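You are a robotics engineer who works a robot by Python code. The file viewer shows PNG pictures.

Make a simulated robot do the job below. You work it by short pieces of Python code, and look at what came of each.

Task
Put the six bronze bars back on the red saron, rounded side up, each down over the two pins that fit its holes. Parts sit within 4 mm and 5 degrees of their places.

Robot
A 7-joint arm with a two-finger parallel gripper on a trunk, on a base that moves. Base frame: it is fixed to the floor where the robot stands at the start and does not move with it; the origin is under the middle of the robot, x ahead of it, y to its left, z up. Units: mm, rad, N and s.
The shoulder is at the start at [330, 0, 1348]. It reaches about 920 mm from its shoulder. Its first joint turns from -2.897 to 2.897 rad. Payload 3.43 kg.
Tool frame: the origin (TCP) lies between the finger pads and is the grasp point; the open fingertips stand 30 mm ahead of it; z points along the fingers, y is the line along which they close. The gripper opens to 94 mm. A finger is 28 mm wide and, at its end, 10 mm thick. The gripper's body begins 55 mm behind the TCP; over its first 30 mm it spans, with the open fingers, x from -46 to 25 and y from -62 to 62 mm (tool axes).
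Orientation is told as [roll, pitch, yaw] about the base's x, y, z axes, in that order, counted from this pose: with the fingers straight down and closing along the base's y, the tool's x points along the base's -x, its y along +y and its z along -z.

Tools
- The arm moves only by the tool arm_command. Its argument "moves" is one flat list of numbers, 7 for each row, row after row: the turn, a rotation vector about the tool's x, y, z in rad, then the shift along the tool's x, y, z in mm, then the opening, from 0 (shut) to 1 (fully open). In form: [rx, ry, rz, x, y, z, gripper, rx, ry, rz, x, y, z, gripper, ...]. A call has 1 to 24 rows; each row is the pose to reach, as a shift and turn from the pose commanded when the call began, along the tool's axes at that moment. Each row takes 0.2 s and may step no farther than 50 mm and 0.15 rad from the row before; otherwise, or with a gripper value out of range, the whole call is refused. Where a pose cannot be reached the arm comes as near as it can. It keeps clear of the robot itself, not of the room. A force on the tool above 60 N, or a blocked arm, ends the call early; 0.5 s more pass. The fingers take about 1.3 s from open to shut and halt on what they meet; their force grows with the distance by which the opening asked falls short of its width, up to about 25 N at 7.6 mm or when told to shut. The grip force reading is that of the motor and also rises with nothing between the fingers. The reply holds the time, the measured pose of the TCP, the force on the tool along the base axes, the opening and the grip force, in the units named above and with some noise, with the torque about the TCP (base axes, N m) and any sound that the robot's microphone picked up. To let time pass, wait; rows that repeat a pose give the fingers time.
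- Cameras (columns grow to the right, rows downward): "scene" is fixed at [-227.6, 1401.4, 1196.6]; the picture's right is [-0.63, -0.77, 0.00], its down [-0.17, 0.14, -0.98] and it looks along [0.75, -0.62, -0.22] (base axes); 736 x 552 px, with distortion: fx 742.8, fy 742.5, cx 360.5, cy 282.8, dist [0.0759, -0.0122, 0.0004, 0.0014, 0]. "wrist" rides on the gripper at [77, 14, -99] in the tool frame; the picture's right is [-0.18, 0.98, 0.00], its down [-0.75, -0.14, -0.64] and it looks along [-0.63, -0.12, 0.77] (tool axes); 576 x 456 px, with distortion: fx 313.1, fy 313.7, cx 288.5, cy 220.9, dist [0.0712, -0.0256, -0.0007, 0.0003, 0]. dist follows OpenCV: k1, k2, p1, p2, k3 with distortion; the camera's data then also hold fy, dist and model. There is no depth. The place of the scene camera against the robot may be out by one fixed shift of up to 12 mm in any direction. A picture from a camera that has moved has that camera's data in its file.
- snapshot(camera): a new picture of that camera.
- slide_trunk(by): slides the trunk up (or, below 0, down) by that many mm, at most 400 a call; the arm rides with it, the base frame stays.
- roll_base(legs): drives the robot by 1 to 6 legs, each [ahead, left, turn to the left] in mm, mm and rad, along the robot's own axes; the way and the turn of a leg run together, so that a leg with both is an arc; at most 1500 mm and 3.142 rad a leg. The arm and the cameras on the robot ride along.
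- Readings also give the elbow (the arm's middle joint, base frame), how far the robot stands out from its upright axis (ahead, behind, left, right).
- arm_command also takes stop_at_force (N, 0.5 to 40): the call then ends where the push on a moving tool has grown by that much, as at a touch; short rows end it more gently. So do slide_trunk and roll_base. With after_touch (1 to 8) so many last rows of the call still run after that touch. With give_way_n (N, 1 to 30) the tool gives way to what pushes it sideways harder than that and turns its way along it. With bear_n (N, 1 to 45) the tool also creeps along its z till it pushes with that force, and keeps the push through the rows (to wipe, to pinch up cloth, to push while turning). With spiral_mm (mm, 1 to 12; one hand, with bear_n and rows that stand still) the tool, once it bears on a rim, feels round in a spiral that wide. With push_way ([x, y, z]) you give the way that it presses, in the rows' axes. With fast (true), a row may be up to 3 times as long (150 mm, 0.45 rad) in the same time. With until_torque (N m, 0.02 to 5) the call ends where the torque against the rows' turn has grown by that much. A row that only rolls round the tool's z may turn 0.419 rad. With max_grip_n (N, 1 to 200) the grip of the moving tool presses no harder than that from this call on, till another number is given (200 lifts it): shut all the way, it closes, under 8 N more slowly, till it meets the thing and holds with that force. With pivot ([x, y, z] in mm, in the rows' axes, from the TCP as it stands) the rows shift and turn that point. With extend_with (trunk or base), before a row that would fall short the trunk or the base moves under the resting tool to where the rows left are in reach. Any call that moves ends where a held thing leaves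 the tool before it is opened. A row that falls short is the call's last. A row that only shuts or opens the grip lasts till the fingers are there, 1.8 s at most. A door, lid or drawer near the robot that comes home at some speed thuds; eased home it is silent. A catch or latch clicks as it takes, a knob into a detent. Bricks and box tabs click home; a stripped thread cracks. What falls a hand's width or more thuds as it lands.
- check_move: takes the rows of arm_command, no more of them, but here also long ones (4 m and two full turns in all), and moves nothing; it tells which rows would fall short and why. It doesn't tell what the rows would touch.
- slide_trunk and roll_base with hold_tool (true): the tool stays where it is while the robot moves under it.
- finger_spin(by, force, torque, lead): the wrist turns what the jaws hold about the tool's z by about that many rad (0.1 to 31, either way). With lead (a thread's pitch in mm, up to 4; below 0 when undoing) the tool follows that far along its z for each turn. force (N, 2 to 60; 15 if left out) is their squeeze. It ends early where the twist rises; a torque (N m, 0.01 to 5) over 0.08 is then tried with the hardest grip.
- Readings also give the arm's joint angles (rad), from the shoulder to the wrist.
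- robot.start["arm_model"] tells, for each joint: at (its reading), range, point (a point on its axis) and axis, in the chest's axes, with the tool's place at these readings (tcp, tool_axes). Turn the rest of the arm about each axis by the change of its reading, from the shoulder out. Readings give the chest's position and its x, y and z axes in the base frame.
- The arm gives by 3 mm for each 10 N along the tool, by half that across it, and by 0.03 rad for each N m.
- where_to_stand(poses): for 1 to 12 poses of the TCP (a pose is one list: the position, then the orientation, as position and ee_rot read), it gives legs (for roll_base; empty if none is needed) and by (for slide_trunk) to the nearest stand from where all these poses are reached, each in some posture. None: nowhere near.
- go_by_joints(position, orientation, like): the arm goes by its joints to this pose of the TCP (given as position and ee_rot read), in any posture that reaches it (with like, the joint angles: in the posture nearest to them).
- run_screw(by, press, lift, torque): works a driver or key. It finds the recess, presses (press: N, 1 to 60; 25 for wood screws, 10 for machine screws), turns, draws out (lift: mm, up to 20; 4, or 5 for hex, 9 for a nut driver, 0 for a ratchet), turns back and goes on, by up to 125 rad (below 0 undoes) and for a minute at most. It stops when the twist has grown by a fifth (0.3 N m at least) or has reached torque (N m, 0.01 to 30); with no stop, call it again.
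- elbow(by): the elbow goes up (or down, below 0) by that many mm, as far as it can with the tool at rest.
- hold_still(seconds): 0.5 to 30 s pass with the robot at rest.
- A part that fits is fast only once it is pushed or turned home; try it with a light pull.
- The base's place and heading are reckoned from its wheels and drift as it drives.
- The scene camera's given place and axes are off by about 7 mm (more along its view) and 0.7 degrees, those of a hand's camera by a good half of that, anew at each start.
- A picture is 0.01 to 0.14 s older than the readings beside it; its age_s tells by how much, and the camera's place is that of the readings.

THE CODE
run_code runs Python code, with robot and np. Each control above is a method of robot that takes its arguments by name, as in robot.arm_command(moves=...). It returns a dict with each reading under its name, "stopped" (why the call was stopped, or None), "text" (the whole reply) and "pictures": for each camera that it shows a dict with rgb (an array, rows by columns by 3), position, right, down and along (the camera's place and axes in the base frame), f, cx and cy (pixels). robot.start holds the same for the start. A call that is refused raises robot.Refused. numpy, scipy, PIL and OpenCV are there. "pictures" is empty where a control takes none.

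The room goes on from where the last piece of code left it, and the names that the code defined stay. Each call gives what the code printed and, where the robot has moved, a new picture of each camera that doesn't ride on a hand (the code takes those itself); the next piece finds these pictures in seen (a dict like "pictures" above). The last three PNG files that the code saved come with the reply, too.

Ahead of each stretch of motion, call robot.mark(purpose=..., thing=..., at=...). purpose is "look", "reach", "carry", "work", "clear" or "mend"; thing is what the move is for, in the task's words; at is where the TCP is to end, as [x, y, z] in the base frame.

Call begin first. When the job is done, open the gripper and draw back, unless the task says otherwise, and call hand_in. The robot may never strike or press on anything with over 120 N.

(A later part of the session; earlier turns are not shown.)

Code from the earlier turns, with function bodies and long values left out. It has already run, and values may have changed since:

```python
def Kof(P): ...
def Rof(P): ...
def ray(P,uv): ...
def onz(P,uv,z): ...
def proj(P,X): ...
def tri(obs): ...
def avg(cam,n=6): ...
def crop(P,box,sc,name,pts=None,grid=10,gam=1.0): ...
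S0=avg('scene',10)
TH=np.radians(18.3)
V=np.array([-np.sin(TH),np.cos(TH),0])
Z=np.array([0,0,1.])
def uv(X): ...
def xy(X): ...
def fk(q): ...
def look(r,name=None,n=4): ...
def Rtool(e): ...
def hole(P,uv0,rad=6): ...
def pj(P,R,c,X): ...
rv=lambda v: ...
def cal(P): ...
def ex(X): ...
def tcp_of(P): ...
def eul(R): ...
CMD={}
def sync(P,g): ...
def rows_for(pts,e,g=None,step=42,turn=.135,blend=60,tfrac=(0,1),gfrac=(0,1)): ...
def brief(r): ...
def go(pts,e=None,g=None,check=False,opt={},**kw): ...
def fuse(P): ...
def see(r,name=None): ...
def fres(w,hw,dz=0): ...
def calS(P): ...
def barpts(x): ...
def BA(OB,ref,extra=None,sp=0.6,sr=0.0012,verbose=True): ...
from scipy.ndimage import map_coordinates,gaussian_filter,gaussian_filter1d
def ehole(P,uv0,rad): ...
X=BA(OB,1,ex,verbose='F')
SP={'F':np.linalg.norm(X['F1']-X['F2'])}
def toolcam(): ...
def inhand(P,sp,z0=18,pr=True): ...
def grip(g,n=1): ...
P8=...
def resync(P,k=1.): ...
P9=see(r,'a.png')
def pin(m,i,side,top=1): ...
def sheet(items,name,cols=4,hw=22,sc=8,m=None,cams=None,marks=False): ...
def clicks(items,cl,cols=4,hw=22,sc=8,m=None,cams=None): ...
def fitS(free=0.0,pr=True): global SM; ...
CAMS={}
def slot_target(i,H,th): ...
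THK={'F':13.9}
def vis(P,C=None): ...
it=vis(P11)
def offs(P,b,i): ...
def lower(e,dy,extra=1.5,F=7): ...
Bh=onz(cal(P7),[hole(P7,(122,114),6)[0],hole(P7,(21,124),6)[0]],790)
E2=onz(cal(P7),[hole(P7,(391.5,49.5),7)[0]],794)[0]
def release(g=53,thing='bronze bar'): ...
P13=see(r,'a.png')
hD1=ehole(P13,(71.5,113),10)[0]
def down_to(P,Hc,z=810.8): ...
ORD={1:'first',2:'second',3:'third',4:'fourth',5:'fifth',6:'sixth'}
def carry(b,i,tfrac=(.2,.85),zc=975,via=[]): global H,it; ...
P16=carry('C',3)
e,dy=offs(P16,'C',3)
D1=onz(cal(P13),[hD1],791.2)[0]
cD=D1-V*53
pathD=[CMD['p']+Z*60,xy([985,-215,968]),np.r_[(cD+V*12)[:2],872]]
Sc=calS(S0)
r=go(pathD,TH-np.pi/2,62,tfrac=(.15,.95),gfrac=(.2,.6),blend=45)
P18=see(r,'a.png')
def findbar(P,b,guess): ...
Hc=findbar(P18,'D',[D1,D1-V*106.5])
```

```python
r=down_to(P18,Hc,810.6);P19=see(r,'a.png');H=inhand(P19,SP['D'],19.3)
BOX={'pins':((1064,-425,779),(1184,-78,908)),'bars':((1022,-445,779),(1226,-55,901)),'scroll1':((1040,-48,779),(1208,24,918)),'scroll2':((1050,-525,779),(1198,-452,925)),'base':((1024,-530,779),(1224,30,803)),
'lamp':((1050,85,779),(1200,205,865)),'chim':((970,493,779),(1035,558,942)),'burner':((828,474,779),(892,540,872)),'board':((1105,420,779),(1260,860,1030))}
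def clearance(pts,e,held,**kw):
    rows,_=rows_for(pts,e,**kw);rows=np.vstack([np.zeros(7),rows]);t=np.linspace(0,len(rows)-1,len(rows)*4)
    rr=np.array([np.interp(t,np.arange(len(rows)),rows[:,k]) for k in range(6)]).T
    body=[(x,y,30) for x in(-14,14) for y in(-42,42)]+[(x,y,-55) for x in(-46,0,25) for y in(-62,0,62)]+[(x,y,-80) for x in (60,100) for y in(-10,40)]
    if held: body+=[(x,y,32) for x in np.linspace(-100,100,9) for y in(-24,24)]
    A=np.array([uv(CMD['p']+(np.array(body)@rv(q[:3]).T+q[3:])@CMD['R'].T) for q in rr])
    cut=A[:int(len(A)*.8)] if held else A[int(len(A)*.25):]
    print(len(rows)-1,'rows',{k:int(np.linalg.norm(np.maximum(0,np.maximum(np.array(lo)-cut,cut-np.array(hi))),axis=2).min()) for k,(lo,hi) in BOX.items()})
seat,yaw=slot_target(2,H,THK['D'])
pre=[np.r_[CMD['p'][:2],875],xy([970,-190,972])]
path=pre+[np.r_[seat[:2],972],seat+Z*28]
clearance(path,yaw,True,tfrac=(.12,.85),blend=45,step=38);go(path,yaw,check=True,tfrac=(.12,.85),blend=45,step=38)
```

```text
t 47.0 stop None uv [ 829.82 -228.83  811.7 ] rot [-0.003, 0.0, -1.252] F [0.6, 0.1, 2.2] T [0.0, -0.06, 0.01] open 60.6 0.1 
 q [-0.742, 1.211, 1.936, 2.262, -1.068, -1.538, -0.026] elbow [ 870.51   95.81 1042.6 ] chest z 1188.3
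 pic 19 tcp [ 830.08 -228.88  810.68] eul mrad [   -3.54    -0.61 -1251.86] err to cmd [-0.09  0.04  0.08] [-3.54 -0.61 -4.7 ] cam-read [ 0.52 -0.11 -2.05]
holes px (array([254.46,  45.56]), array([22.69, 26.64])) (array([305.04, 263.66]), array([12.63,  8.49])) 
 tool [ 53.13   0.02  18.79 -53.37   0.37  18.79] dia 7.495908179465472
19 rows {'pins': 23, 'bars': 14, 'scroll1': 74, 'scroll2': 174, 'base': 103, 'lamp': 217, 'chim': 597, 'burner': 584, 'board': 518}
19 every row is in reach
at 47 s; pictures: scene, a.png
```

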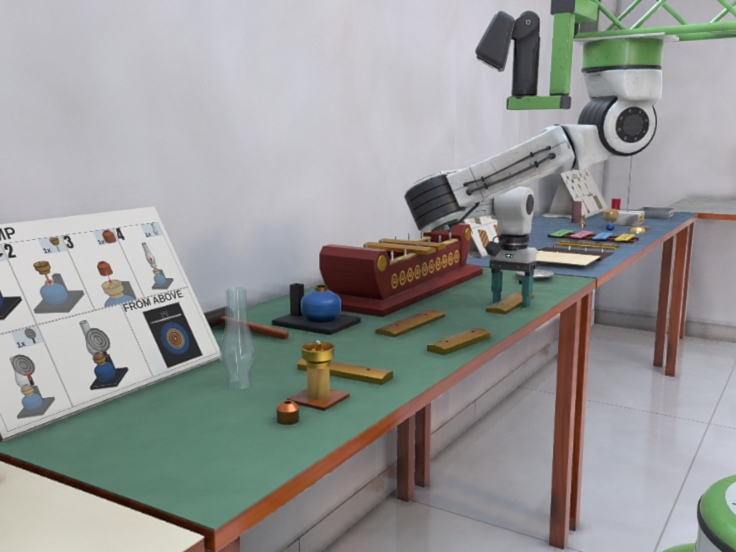

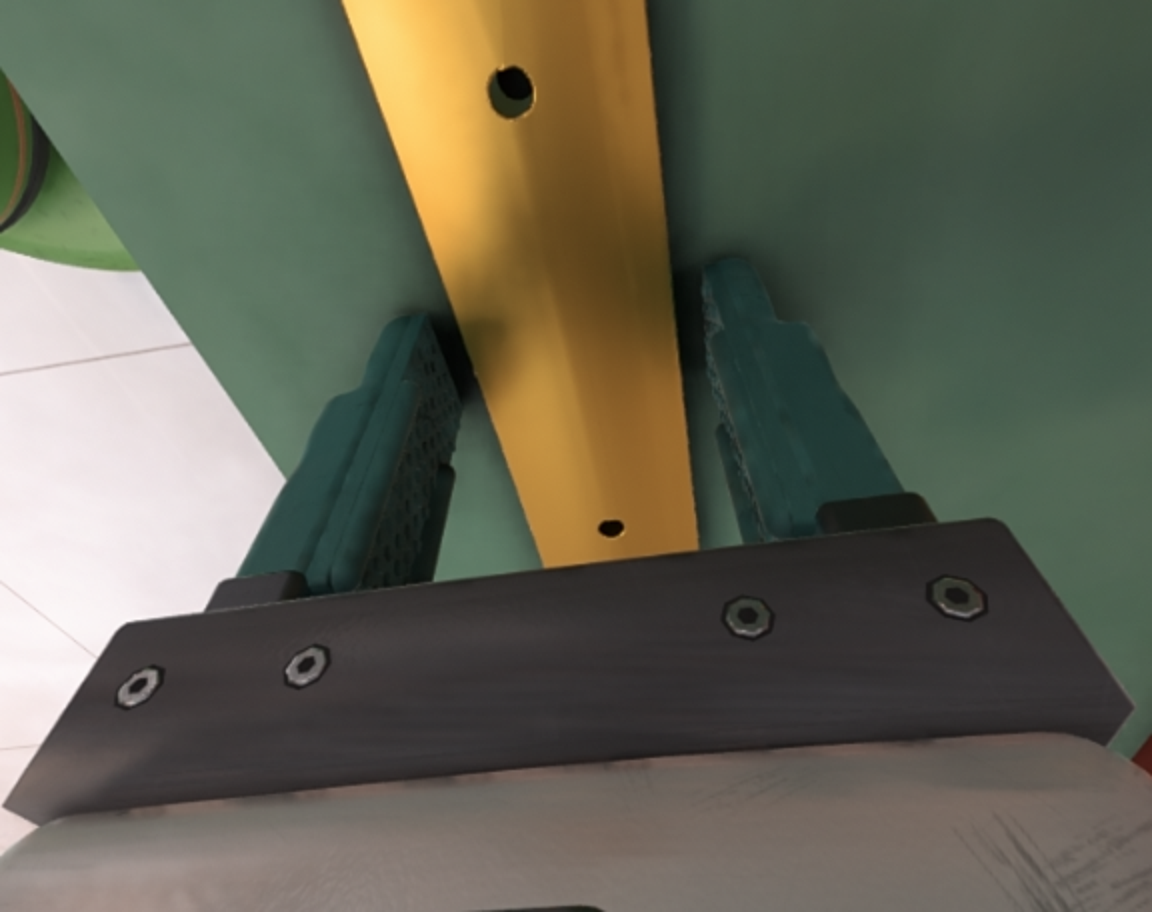

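```python
def carry(b,i,pre,tfrac=(.2,.88),zc=974):
    global it,H
    r=grip(0);P=see(r);H=inhand(P,SP[b],31.2-THK[b])
    assert 38<r['opening']<50 and abs(H.mean(0)[0])<4
    seat,yaw=slot_target(i,H,THK[b]);print('seat',uv(seat))
    path=pre+[np.r_[seat[:2],zc],seat+Z*29];kw=dict(tfrac=tfrac,blend=45,step=38)
    clearance(path,yaw,True,**kw)
    m=[float(x) for x in rows_for(path,yaw,**kw)[0].ravel()];t=robot.check_move(moves=m)['text'];assert 'every row' in t,t
    robot.mark(purpose='carry',thing=f'bronze bar to the {ORD[i]} pair of pins',at=[float(x) for x in seat])
    r=go(path,yaw,**kw)
    P=see(r,'a.png');H=inhand(P,SP[b],31.2-THK[b]);it=vis(P);sheet(it,'b.png',hw=26,sc=7,marks=True);return P
P21=carry('D',2,[np.r_[CMD['p'][:2],885],xy([962,-192,974])])
```

```text
t 48.4 stop None uv [ 829.72 -229.11  811.7 ] rot [-0.003, 0.0, -1.251] F [-0.8, 1.8, -0.1] T [-0.12, -0.37, 0.08] open 46.4 24.8 
 q [-0.742, 1.21, 1.936, 2.262, -1.066, -1.539, -0.03] elbow [ 872.75   98.44 1045.5 ] chest z 1188.3
 pic 20 tcp [ 829.97 -229.19  810.72] eul mrad [   -2.89    -0.65 -1250.93] err to cmd [-0.2  -0.28  0.12] [-2.89 -0.65 -3.77] cam-read [ 0.5  -0.16 -1.96]
holes px (array([252.79,  46.06]), array([23.01, 26.27])) (array([303.49, 263.87]), array([12.6 ,  8.42])) 
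 tool [ 53.08  -0.55  18.83 -53.42  -0.49  18.83] dia 7.611827044459039
seat [1123.7  -148.75  915.72]
20 rows {'pins': 29, 'bars': 23, 'scroll1': 74, 'scroll2': 173, 'base': 114, 'lamp': 217, 'chim': 596, 'burner': 580, 'board': 518}
t 52.9 stop None uv [1124.8  -149.96  942.  ] rot [0.004, 0.005, 0.318] F [0.0, -0.3, -7.7] T [0.02, -0.01, -0.02] open 46.4 25.1 
 q [-0.675, 1.388, 1.45, 1.44, -1.374, -1.67, -0.745] elbow [ 903.6    89.19 1126.9 ] chest z 1188.4
 pic 21 tcp [1125.2  -149.53  941.81] eul mrad [  3.63   4.67 318.75] err to cmd [ 1.5  -0.78 -2.91] [ 3.63  4.67 -1.99] cam-read [ 0.8   0.87 -0.38]
holes px (array([252.98,  45.52]), array([23.32, 25.61])) (array([303.87, 263.94]), array([13.22,  8.63])) 
 tool [ 53.26  -0.41  18.57 -53.24  -0.26  18.57] dia 7.690629352489909
at 53 s; pictures: scene, a.png, b.png
```

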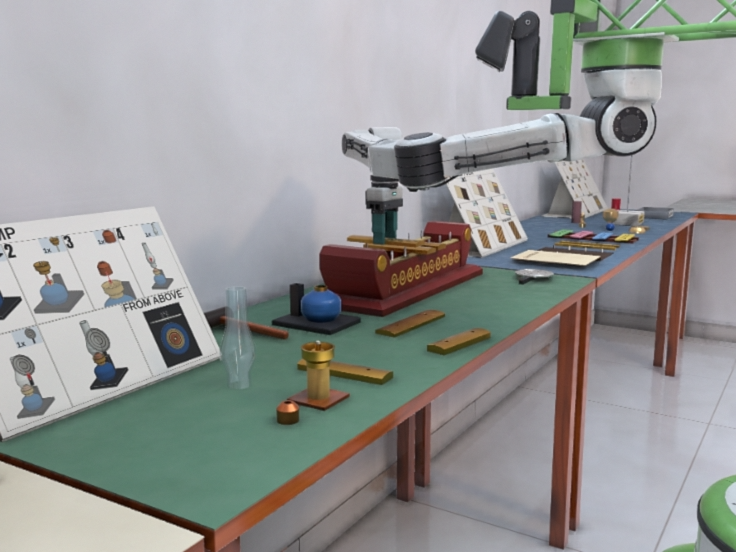

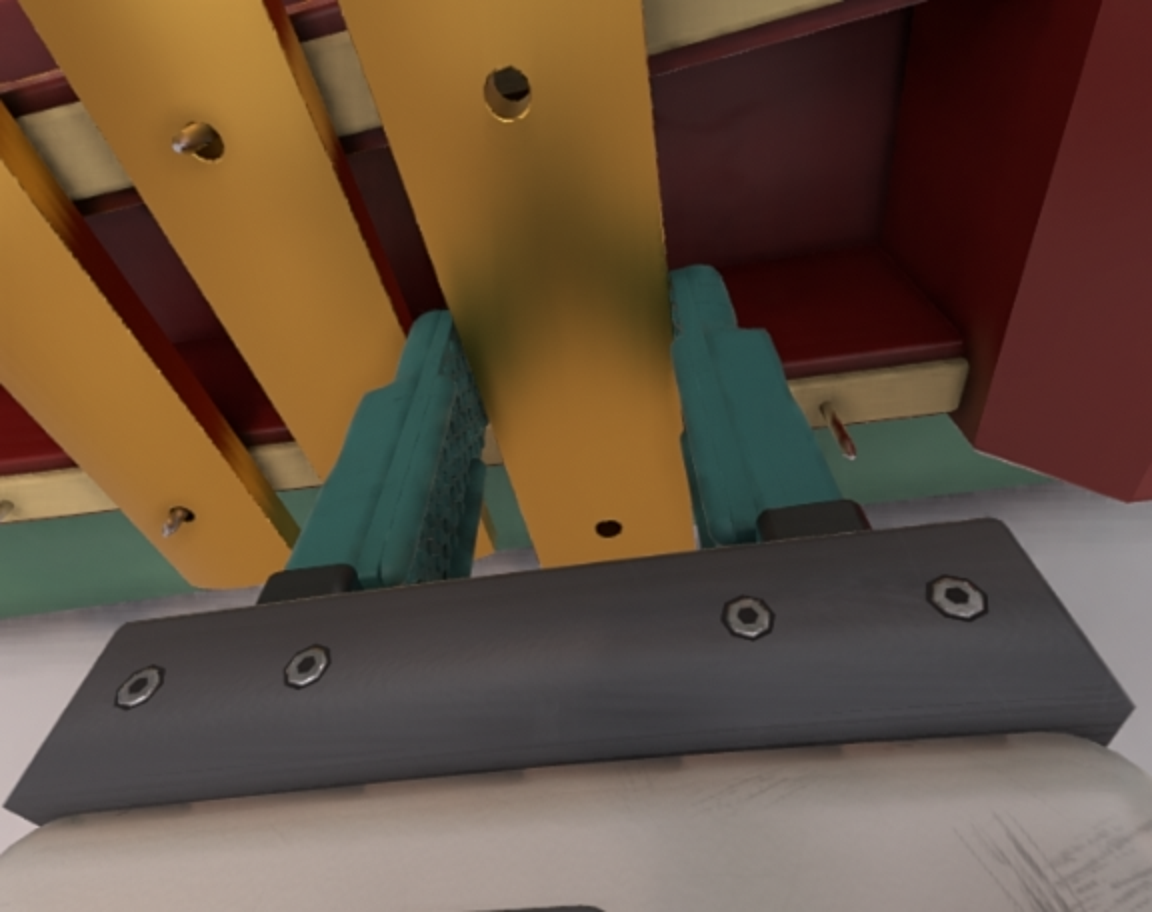

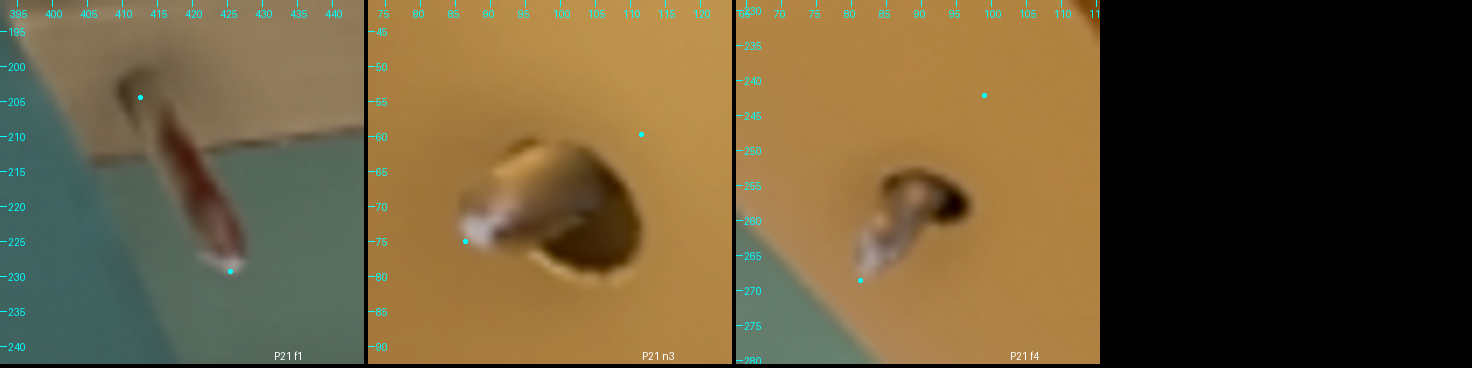

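```python
clicks(it,[((232,267),(138,90)),((477,233),None),((867,269),None)],hw=26,sc=7)
fitS();e,dy=offs(P21,'D',2)
assert np.hypot(*e[:2])<3
r=lower(e,0,extra=3.5);P22=see(r,'a.png')
```

```text
chi2 32.46369902730452 98 model [1124.07 -250.83    0.     67.73  111.63    5.05  907.7    22.92] yaw mrad 1.883481566218788 +- [0.46 0.44 0.   0.18 0.33 0.06 0.51 0.13] cal [-3.28 -0.35 -0.68] +- [1.37 1.24 1.45]
8 [ 0.23 -0.02  0.09  0.1   0.01 -0.15]
9 [ 0.23  0.19  0.12 -0.17  0.12 -0.17]
10 [ 0.37 -0.7   0.03  0.02 -0.06  0.85]
11 [-0.39 -0.05 -0.47  0.08 -0.02 -0.54]
16 [ 0.04  0.16 -0.26 -0.16  0.13 -0.42]
21 [-0.59 -0.42  0.57  0.11 -0.18  0.57]
pin - hole (u,v,z) [ -1.29   0.76 -27.39  -1.21   0.8  -26.91] dyaw mrad 0.41520228619496
t 55.5 stop stopped in row 9: the force on the tool changed by as much as was asked; the commanded pose now lies on the row's line, as far along as the tool got uv [1123.97 -148.95  915.5 ] rot [0.0, 0.004, 0.318] F [-0.3, -0.5, -6.6] T [0.04, -0.05, -0.02] open 46.4 25.0 
 q [-0.686, 1.342, 1.47, 1.438, -1.333, -1.639, -0.733] elbow [ 899.1    93.41 1108.3 ] chest z 1188.4
time_s: 55.5
position: [1113.9, 211.5, 915.5]
ee_rot: [0.0, 0.004, 0.318]
wrist_force: [-0.3, -0.5, -6.6]
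wrist_torque: [0.04, -0.05, -0.02]
opening: 46.4
gripper_force: 25.0
joint angles: [-0.686, 1.342, 1.47, 1.438, -1.333, -1.639, -0.733]
elbow: [824.3, 371.0, 1108.3]
joints allow a turn about the tool's z of: [3.665, -2.443]
trunk travel left (down, up): [-383.0, 227.0]
robot x, y, heading: [284.3, -21.3, 0.315]
stands out: [951.0, 450.0, 320.0, 349.0]
chest position: [597.9, 85.4, 1188.4]
chest axes: [[0.9502, 0.3118, -0.0004], [-0.3118, 0.9502, -0.0001], [0.0004, 0.0002, 1.0]]
stopped in row 9: the force on the tool changed by as much as was asked; the commanded pose now lies on the row's line, as far along as the tool got
 pic 22 tcp [1124.   -148.82  915.67] eul mrad [ -1.11   3.18 317.71] err to cmd [ 1.55 -0.85  1.61] [-1.11  3.18 -3.03] cam-read [0.05 0.26 0.35]
at 55 s; pictures: scene, a.png
```

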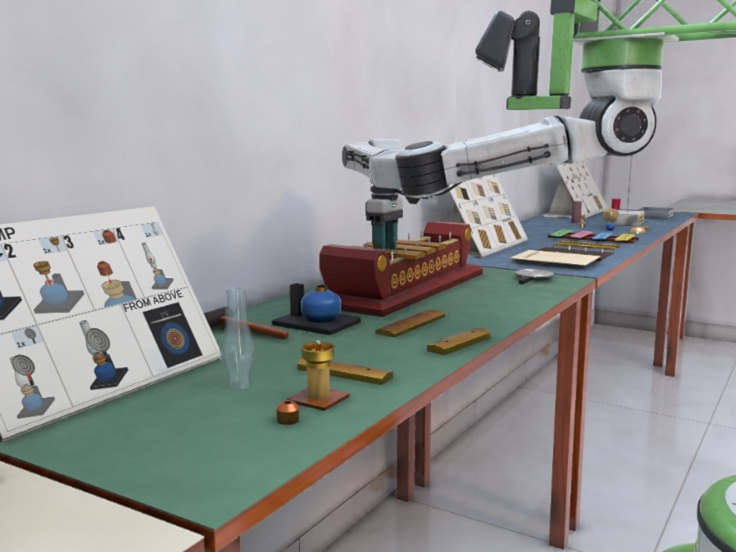

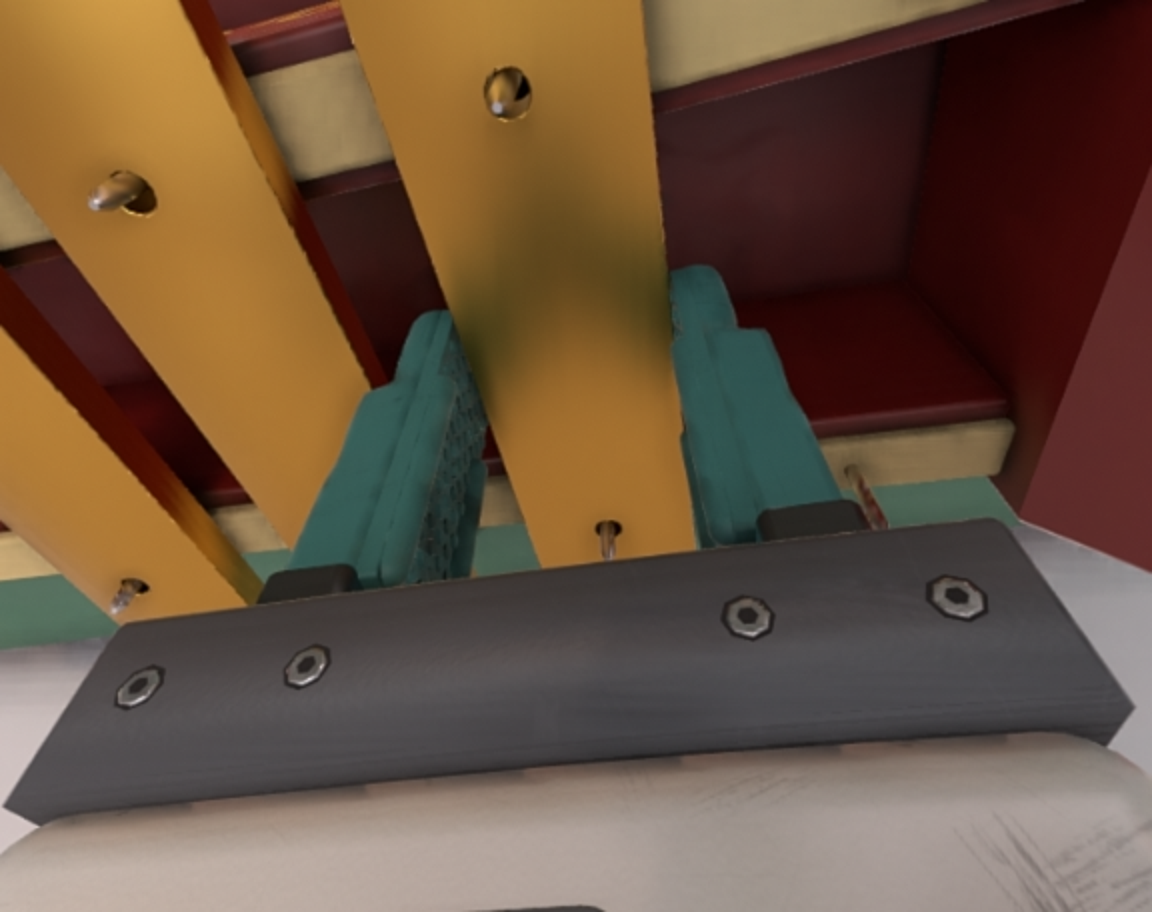

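```python
print('scroll1 inner',[ (uv(a),b) for a,b in [tri([(CAMS[21],(487,222)),(cal(P22),(510,260)),(CAMS[10],(529,210.5))])]])
print('scroll1 top',[ (uv(a),b) for a,b in [tri([(CAMS[21],(565,250)),(Sc,(323.5,245.5))])]])
print('rail end 1',uv(onz(CAMS[21],[(483,181),(479,204)],884.8)),'rail end 6',uv(onz(CAMS[11],[(35,227),(49,246)],884.8)))
print('scroll2 inner',[ (uv(a),b) for a,b in [tri([(CAMS[11],(45,265)),(Sc,(422.7,232.3))])]])
resync(P22)
r=release(54.5)
cB=Bh.mean(0);dB=(Bh[1]-Bh[0])/111.6;yB=np.arctan2(dB[1],dB[0])
path=[CMD['p']+Z*65,xy([985,20,975]),np.r_[(cB-dB*12)[:2],872]];kw=dict(tfrac=(.15,.95),gfrac=(.2,.6),blend=45)
clearance(path,yB,False,**kw);go(path,yB,65,check=True,**kw)
```

```text
scroll1 inner [(array([1189.99,  -44.79,  899.36]), [array([-0.72,  1.23]), array([ 0.57, -0.57]), array([ 0.2 , -0.56])])]
scroll1 top [(array([1205.44,   -8.18,  913.56]), [array([0.93, 1.43]), array([0.2 , 0.31])])]
rail end 1 [[1170.59  -43.77  884.8 ]
 [1187.44  -42.74  884.8 ]] rail end 6 [[1155.69 -454.45  884.8 ]
 [1172.54 -457.13  884.8 ]]
scroll2 inner [(array([1185.29, -466.2 ,  889.33]), [array([0.32, 0.28]), array([0.09, 0.02])])]
t 56.4 stop None uv [1122.23 -148.48  914.5 ] rot [0.0, 0.004, 0.318] F [0.7, -0.4, -0.2] T [-0.01, 0.01, -0.02] open 54.3 0.1 
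 q [-0.688, 1.34, 1.47, 1.44, -1.332, -1.641, -0.735] elbow [ 898.88   93.38 1109.1 ] chest z 1188.6
18 rows {'pins': 40, 'bars': 46, 'scroll1': 16, 'scroll2': 284, 'base': 56, 'lamp': 54, 'chim': 329, 'burner': 323, 'board': 282}
18 every row is in reach
at 56 s; pictures: scene
```

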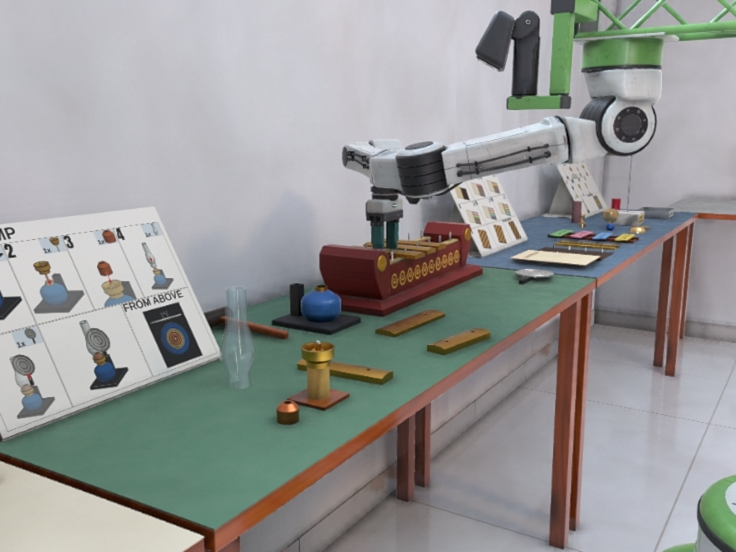

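```python
path=[CMD['p']+Z*68,xy([965,10,982]),np.r_[(cB-dB*12)[:2],872]]
clearance(path,yB,False,**kw)
robot.mark(purpose='reach',thing='longest bronze bar',at=[float(cB[0]),float(cB[1]),811.])
r=go(path,yB,65,**kw);P23=see(r,'a.png');Hc=findbar(P23,'B',Bh)
```

```text
18 rows {'pins': 43, 'bars': 50, 'scroll1': 33, 'scroll2': 283, 'base': 56, 'lamp': 61, 'chim': 329, 'burner': 323, 'board': 282}
t 60.5 stop None uv [944.9   64.05 872.9 ] rot [0.0, -0.002, -1.327] F [0.2, 0.0, -0.4] T [0.02, 0.01, -0.03] open 65.1 0.0 
 q [-1.471, 1.309, 1.677, 1.946, -1.29, -1.569, 1.155] elbow [ 670.08  246.47 1088.9 ] chest z 1188.8
 pic 23 tcp [945.2   63.78 873.1 ] eul mrad [    0.3     -2.33 -1326.26] err to cmd [-0.42 -0.59  1.1 ] [ 0.3  -2.33 -1.75] cam-read [ 0.61 -0.53  0.4 ]
[269.67  34.6 ] (array([267.09,  43.49]), array([14.79, 16.4 ]))
[304.27 209.76] (array([302.34, 214.4 ]), array([9.27, 7.4 ]))
B [946.46 104.81 790.2  938.34  -6.94 790.2 ] spacing 112.04824439639029
at 60 s; pictures: scene, a.png
```

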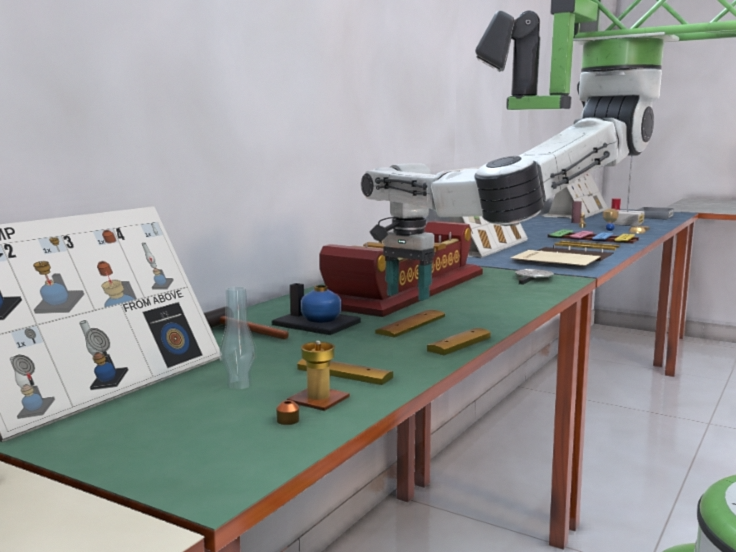

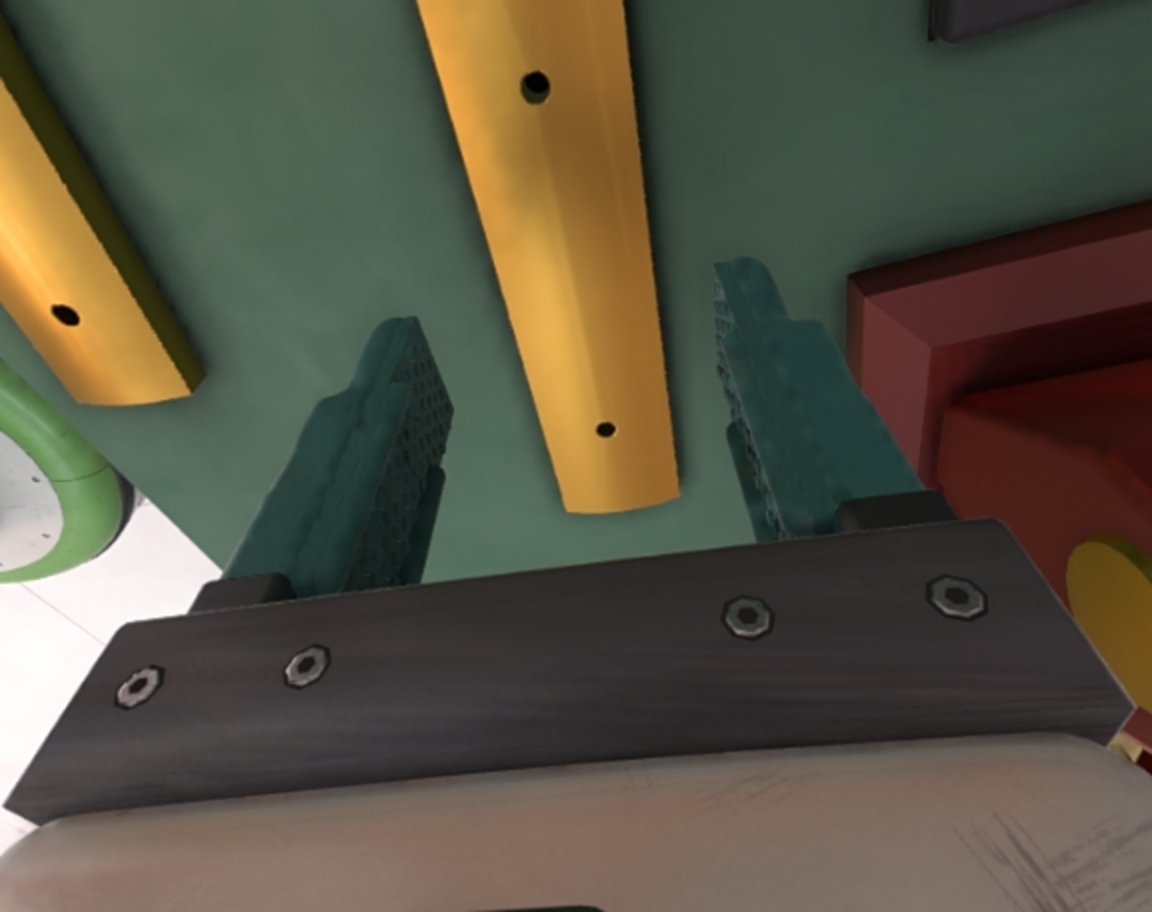

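```python
A2=onz(cal(P23),[ehole(P23,(32.5,157),9)[0]],795.2)[0];print('A2',uv(A2))
r=down_to(P23,Hc,810.6);P24=see(r,'a.png');H=inhand(P24,SP['B'],20.2)
seat,yaw=slot_target(1,H,THK['B'])
pre=[np.r_[CMD['p'][:2],982]]
path=pre+[np.r_[seat[:2],982],seat+Z*29];kw=dict(tfrac=(.27,.86),blend=45,step=38)
clearance(path,yaw,True,**kw);go(path,yaw,check=True,**kw)
rows,_=rows_for(path,yaw,**kw);print(np.c_[uv(CMD['p']+rows[:,3:6]@CMD['R'].T),np.degrees(rows[:,2]-rows[-1,2])])
```

```text
A2 [791.59  82.54 795.2 ]
t 61.9 stop None uv [941.14  50.44 810.2 ] rot [0.0, -0.002, -1.327] F [1.8, -0.4, 2.5] T [-0.03, 0.05, 0.0] open 65.1 0.0 
 q [-1.461, 1.23, 1.789, 1.908, -1.178, -1.489, 1.141] elbow [ 670.36  233.31 1055.7 ] chest z 1188.5
 pic 24 tcp [941.61  50.37 810.6 ] eul mrad [   -0.38    -2.28 -1326.05] err to cmd [-0.79  1.44  0.  ] [-0.38 -2.28 -2.12] cam-read [ 0.95 -0.13  0.81]
holes px (array([253.22,  35.35]), array([23.25, 27.16])) (array([306.02, 265.38]), array([12.78,  8.48])) 
 tool [ 55.77   0.23  19.68 -55.83   0.58  19.68] dia 7.605183535788067
23 rows {'pins': 41, 'bars': 41, 'scroll1': 30, 'scroll2': 347, 'base': 40, 'lamp': 46, 'chim': 342, 'burner': 325, 'board': 297}
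23 every row is in reach
[[ 942.4    48.94  817.12   94.09]
 [ 942.4    48.94  830.17   94.09]
 [ 942.4    48.94  849.73   94.09]
 [ 942.4    48.94  869.3    94.09]
 [ 942.4    48.94  888.87   94.09]
 [ 942.4    48.94  908.43   94.09]
 [ 942.4    48.94  928.     90.95]
 [ 943.05   48.47  947.52   83.26]
 [ 948.34   44.65  965.76   75.56]
 [ 960.44   35.92  977.93   67.86]
 [ 975.88   24.78  981.82   60.16]
 [ 991.74   13.33  982.     52.46]
 [1007.61    1.88  982.     44.76]
 [1023.48   -9.57  982.     37.06]
 [1039.34  -21.02  982.     29.36]
 [1055.21  -32.47  982.     21.67]
 [1071.08  -43.92  982.     13.97]
 [1086.94  -55.37  982.      6.27]
 [1102.77  -66.79  980.85    0.  ]
 [1117.82  -77.66  975.18    0.  ]
 [1123.72  -81.91  961.13    0.  ]
 [1123.72  -81.91  949.95    0.  ]
 [1123.72  -81.91  944.36    0.  ]]
at 62 s; pictures: scene, a.png
```

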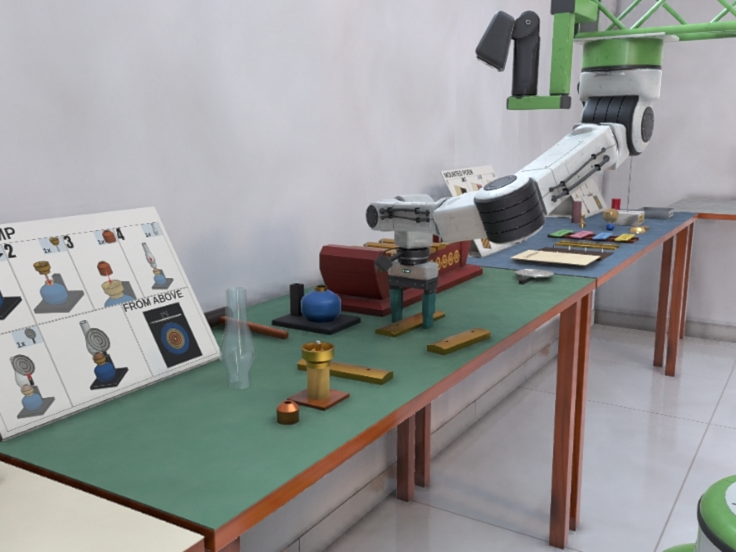

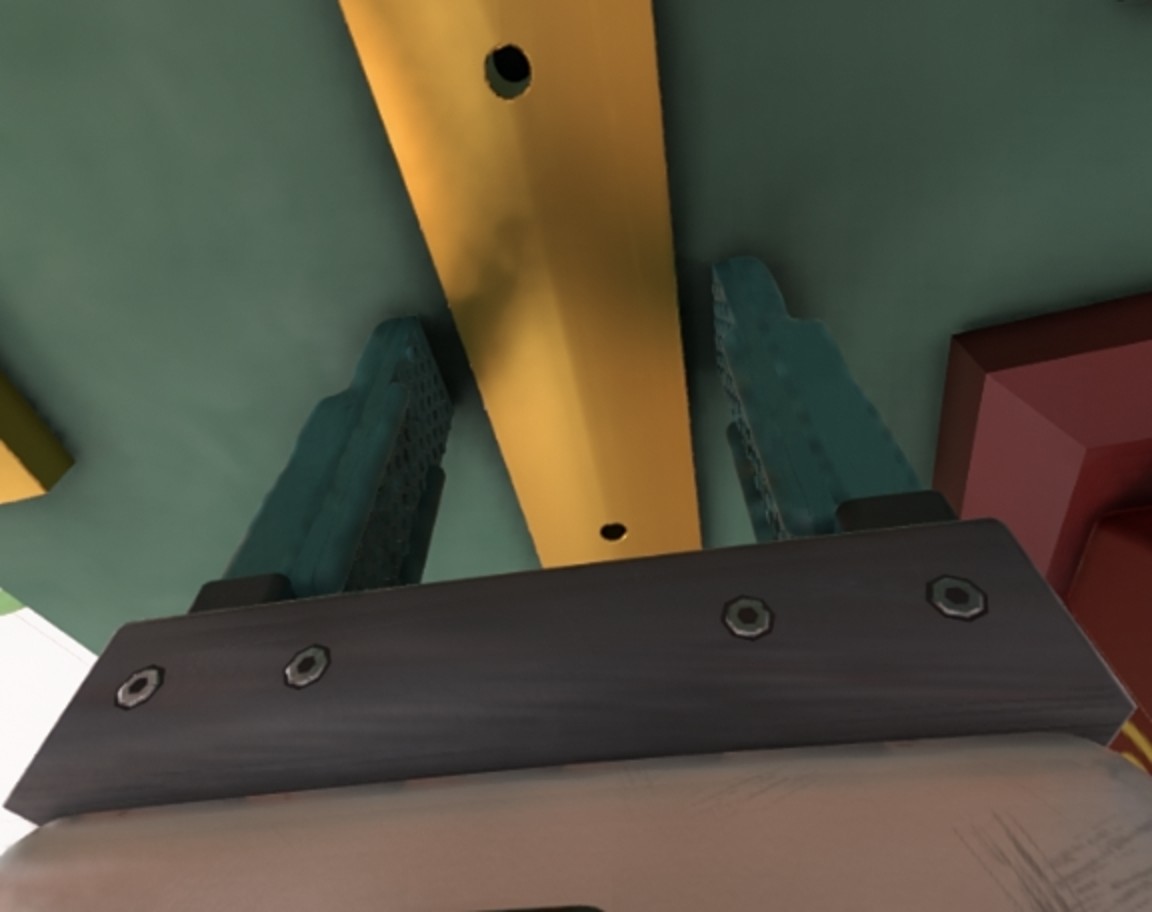

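```python
CMD['p']=CMD['p']-Z*1.0  # fingertips just touch the table, so the real command lies a little lower
P26=carry('B',1,pre,tfrac=(.24,.88),zc=982)
```

```text
t 63.4 stop None uv [941.36  50.47 810.4 ] rot [0.0, 0.003, -1.327] F [-1.3, 0.3, 1.4] T [0.03, -0.19, 0.04] open 47.8 25.2 
 q [-1.459, 1.232, 1.789, 1.909, -1.175, -1.491, 1.138] elbow [ 672.6   234.68 1055.4 ] chest z 1188.5
 pic 25 tcp [942.08  50.42 810.55] eul mrad [   -0.33     2.2  -1325.1 ] err to cmd [-0.32  1.49  0.95] [-0.33  2.2  -1.16] cam-read [ 1.45 -0.1   0.3 ]
holes px (array([251.48,  35.9 ]), array([23.21, 27.3 ])) (array([303.96, 265.97]), array([12.52,  8.7 ])) 
 tool [ 55.77  -0.32  19.44 -55.83  -0.59  19.44] dia 7.5833247152257925
seat [1123.71  -81.06  915.12]
22 rows {'pins': 41, 'bars': 38, 'scroll1': 30, 'scroll2': 346, 'base': 40, 'lamp': 46, 'chim': 342, 'burner': 325, 'board': 297}
t 68.3 stop None uv [1123.56  -79.83  941.5 ] rot [0.007, 0.0, 0.324] F [0.0, -0.5, -9.2] T [0.02, 0.0, 0.02] open 47.8 25.0 
 q [-0.812, 1.381, 1.443, 1.452, -1.361, -1.677, -0.625] elbow [ 872.9   129.46 1121.5 ] chest z 1188.0
 pic 26 tcp [1123.79  -80.41  941.99] eul mrad [  6.44   0.23 324.93] err to cmd [ 0.07  0.65 -2.13] [6.44 0.23 1.29] cam-read [ 0.45 -1.16  0.98]
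holes px (array([251.54,  35.28]), array([23.6 , 27.04])) (array([304.29, 266.02]), array([12.64,  8.83])) 
 tool [ 55.96  -0.23  19.21 -55.64  -0.38  19.21] dia 7.686873452810085
at 68 s; pictures: scene, a.png, b.png
```

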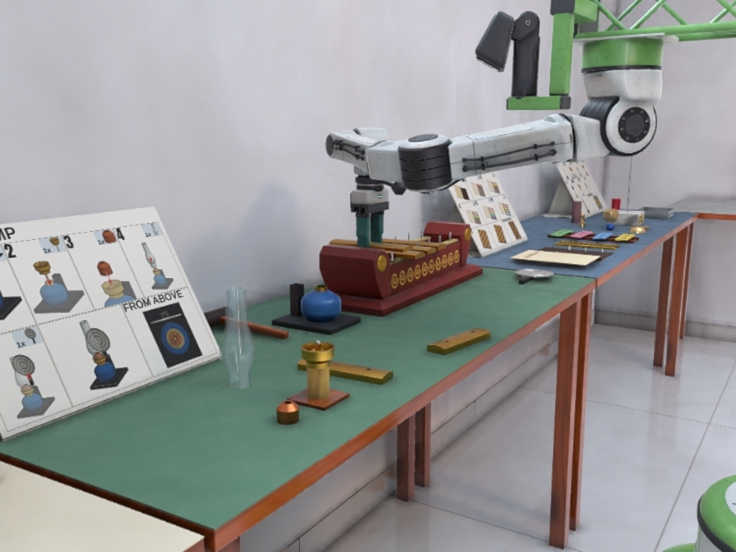

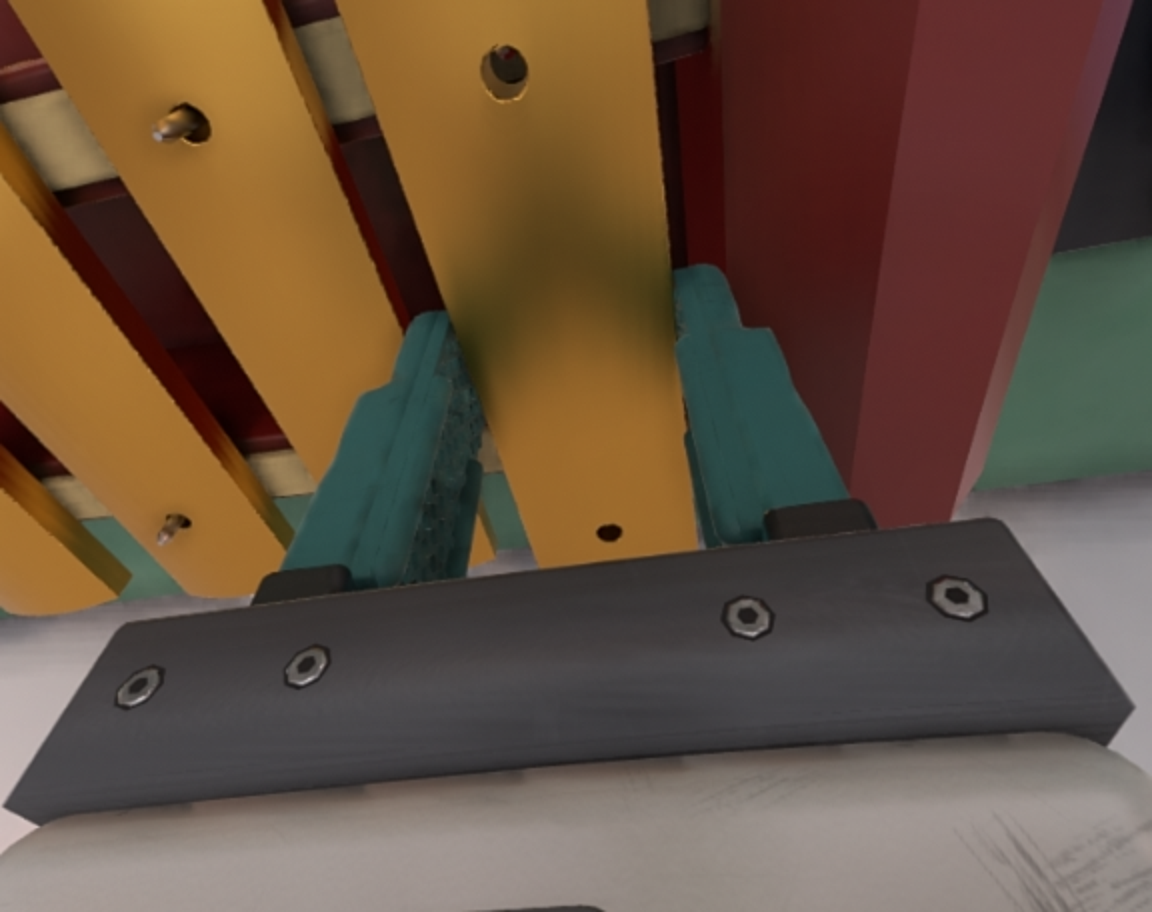

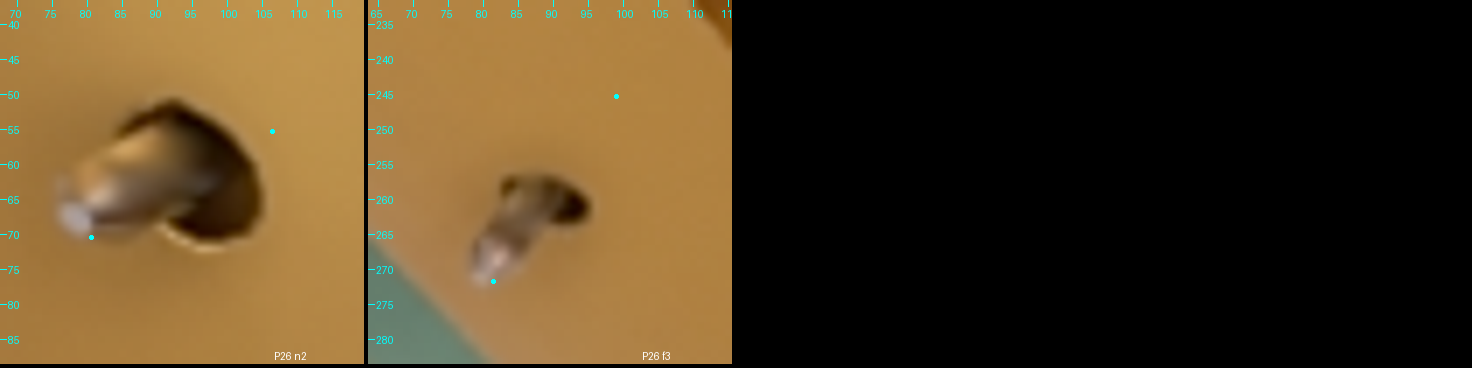

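```python
clicks(it,[((76,217),None),((481,279),None)],hw=26,sc=7)
fitS(pr=False);e,dy=offs(P26,'B',1)
assert np.hypot(*e[:2])<3
r=lower(e,0,extra=3);P27=see(r,'a.png')
```

```text
chi2 36.3574706406725 102 model [1123.88 -250.73    0.     67.7   111.59    5.05  907.8    22.92] yaw mrad 2.2973424470161716 +- [0.44 0.44 0.   0.17 0.31 0.06 0.48 0.13] cal [-2.91 -0.04 -1.03] +- [1.33 1.23 1.44]
pin - hole (u,v,z) [ -0.92  -0.83 -26.6   -0.93  -1.17 -26.56] dyaw mrad -3.082280693448458
t 70.4 stop None uv [1122.74  -82.29  915.9 ] rot [0.004, 0.003, 0.326] F [-0.3, 1.5, -4.9] T [-0.04, -0.05, 0.05] open 47.8 24.8 
 q [-0.813, 1.339, 1.464, 1.447, -1.323, -1.649, -0.62] elbow [ 871.37  131.55 1107.1 ] chest z 1188.1
 pic 27 tcp [1122.85  -81.85  915.94] eul mrad [  4.49   1.81 325.68] err to cmd [0.05 0.21 1.4 ] [4.49 1.81 2.04] cam-read [0.21 0.89 0.08]
at 70 s; pictures: scene, a.png
```

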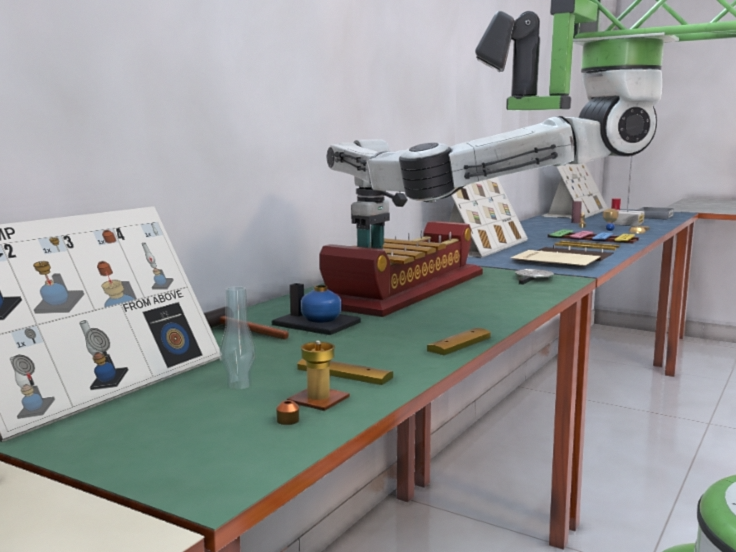

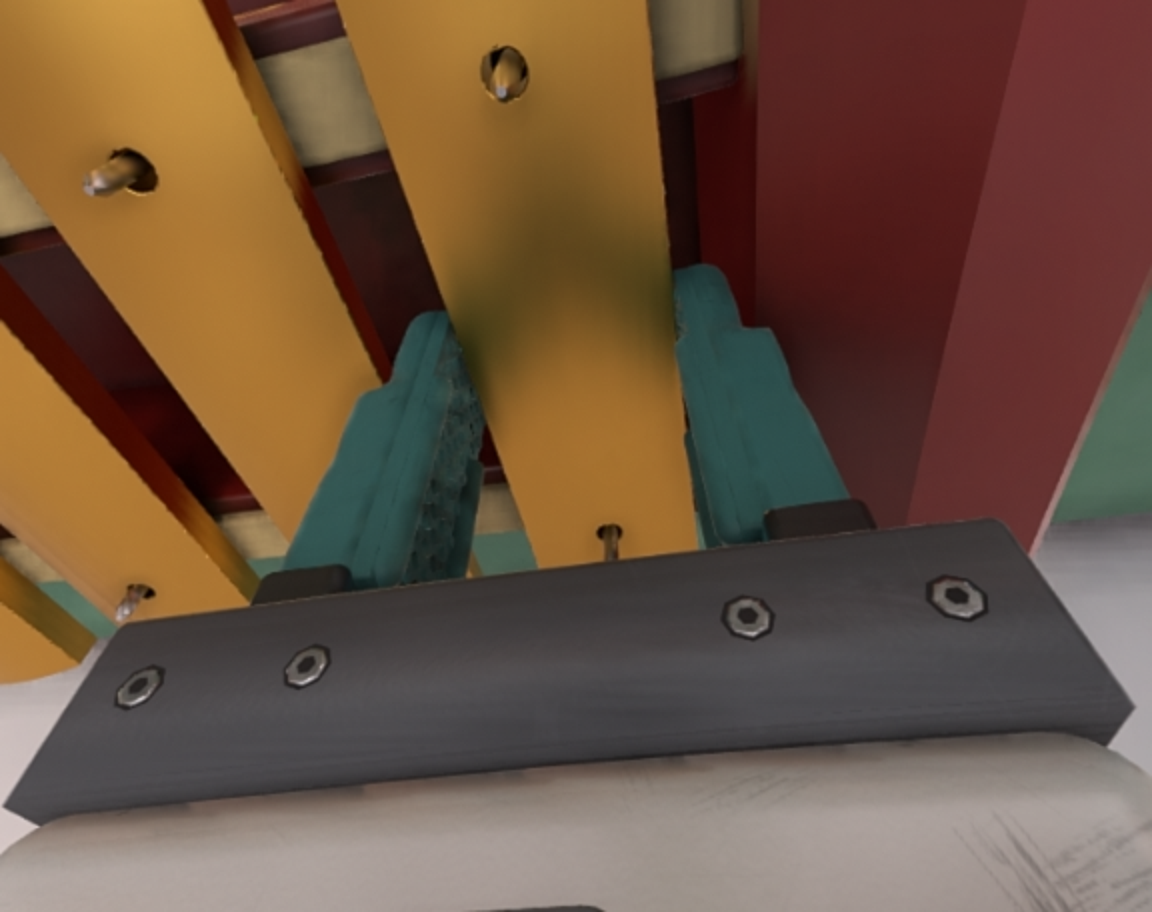

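```python
r=release(53.5)
Eh=np.array([X['E1'],X['E2']]);Eh=Eh+(E2-Eh[1])*[1,1,0]*.7
cE=Eh.mean(0);dE=(Eh[1]-Eh[0])/91.5;yE=np.arctan2(dE[1],dE[0])
path=[CMD['p']+Z*70,xy([935,280,984]),np.r_[(cE-dE*12)[:2],872]];kw=dict(tfrac=(.15,.95),gfrac=(.2,.6),blend=50)
path=[CMD['p']+Z*70,xy([905,335,975]),np.r_[(cE-dE*12)[:2],872]]
clearance(path,yE,False,**kw);go(path,yE,58,check=True,**kw)
print(uv(CMD['p']+rows_for(path,yE,**kw)[0][:,3:6]@CMD['R'].T))
```

```text
t 71.6 stop None uv [1122.01  -81.95  915.8 ] rot [0.004, 0.002, 0.324] F [0.7, -0.4, 1.0] T [0.02, -0.01, 0.02] open 53.8 0.0 
 q [-0.812, 1.339, 1.463, 1.445, -1.323, -1.649, -0.618] elbow [ 871.51  128.45 1102.6 ] chest z 1188.2
18 rows {'pins': 55, 'bars': 52, 'scroll1': 33, 'scroll2': 403, 'base': 147, 'lamp': 85, 'chim': 62, 'burner': 45, 'board': 148}
18 every row is in reach
[[1122.79  -82.06  927.97]
 [1122.62  -81.74  954.82]
 [1110.42  -58.37  981.46]
 [1091.84  -22.79  983.19]
 [1073.19   12.92  982.37]
 [1054.55   48.62  981.55]
 [1035.9    84.33  980.74]
 [1017.26  120.03  979.92]
 [ 998.61  155.74  979.1 ]
 [ 979.96  191.45  978.28]
 [ 961.32  227.15  977.47]
 [ 942.67  262.86  976.65]
 [ 924.04  298.55  975.48]
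 [ 906.9   332.08  962.32]
 [ 895.26  356.    932.55]
 [ 888.25  371.09  902.29]
 [ 883.6   381.12  882.1 ]
 [ 881.27  386.13  872.  ]]
at 72 s; pictures: scene
```

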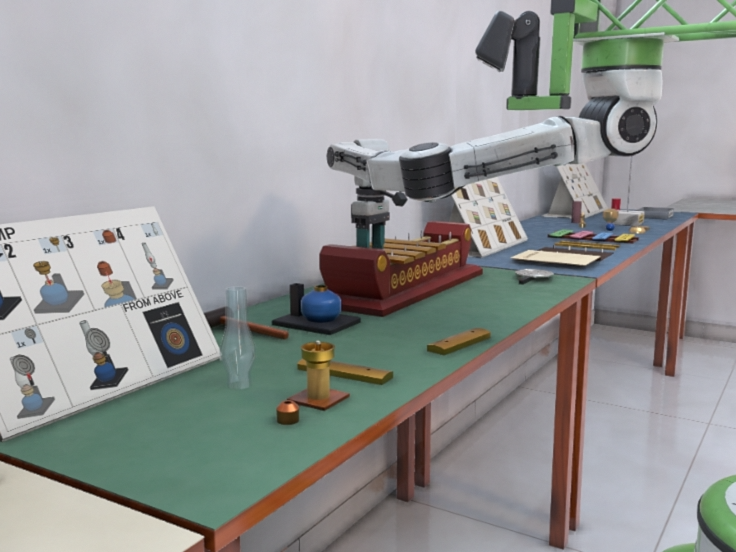

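```python
path[0]=CMD['p']+Z*78;kw['step']=38
robot.mark(purpose='reach',thing='bronze bar beside the lamp burner',at=[float(cE[0]),float(cE[1]),811.])
r=go(path,yE,58,**kw);P28=see(r,'a.png');Hc=findbar(P28,'E',Eh)
```

```text
t 76.1 stop None uv [879.02 388.44 873.3 ] rot [0.002, -0.002, 0.381] F [0.3, 0.0, 0.7] T [-0.03, 0.0, -0.01] open 56.9 0.1 
 q [-1.723, 1.3, 1.484, 1.225, -1.286, -1.559, 0.443] elbow [ 578.61  254.28 1091.5 ] chest z 1188.9
 pic 28 tcp [879.49 387.94 873.07] eul mrad [  2.32  -2.79 381.7 ] err to cmd [-1.78  1.8   1.07] [ 2.32 -2.79  3.21] cam-read [ 0.94 -1.01 -0.46]
[270.46  64.85] (array([270.81,  65.28]), array([14.31, 14.95]))
[298.87 205.04] (array([298.55, 205.75]), array([9.94, 7.67]))
E [847.56 384.34 794.2  939.   389.3  794.2 ] spacing 91.57219147095944
at 76 s; pictures: scene, a.png
```

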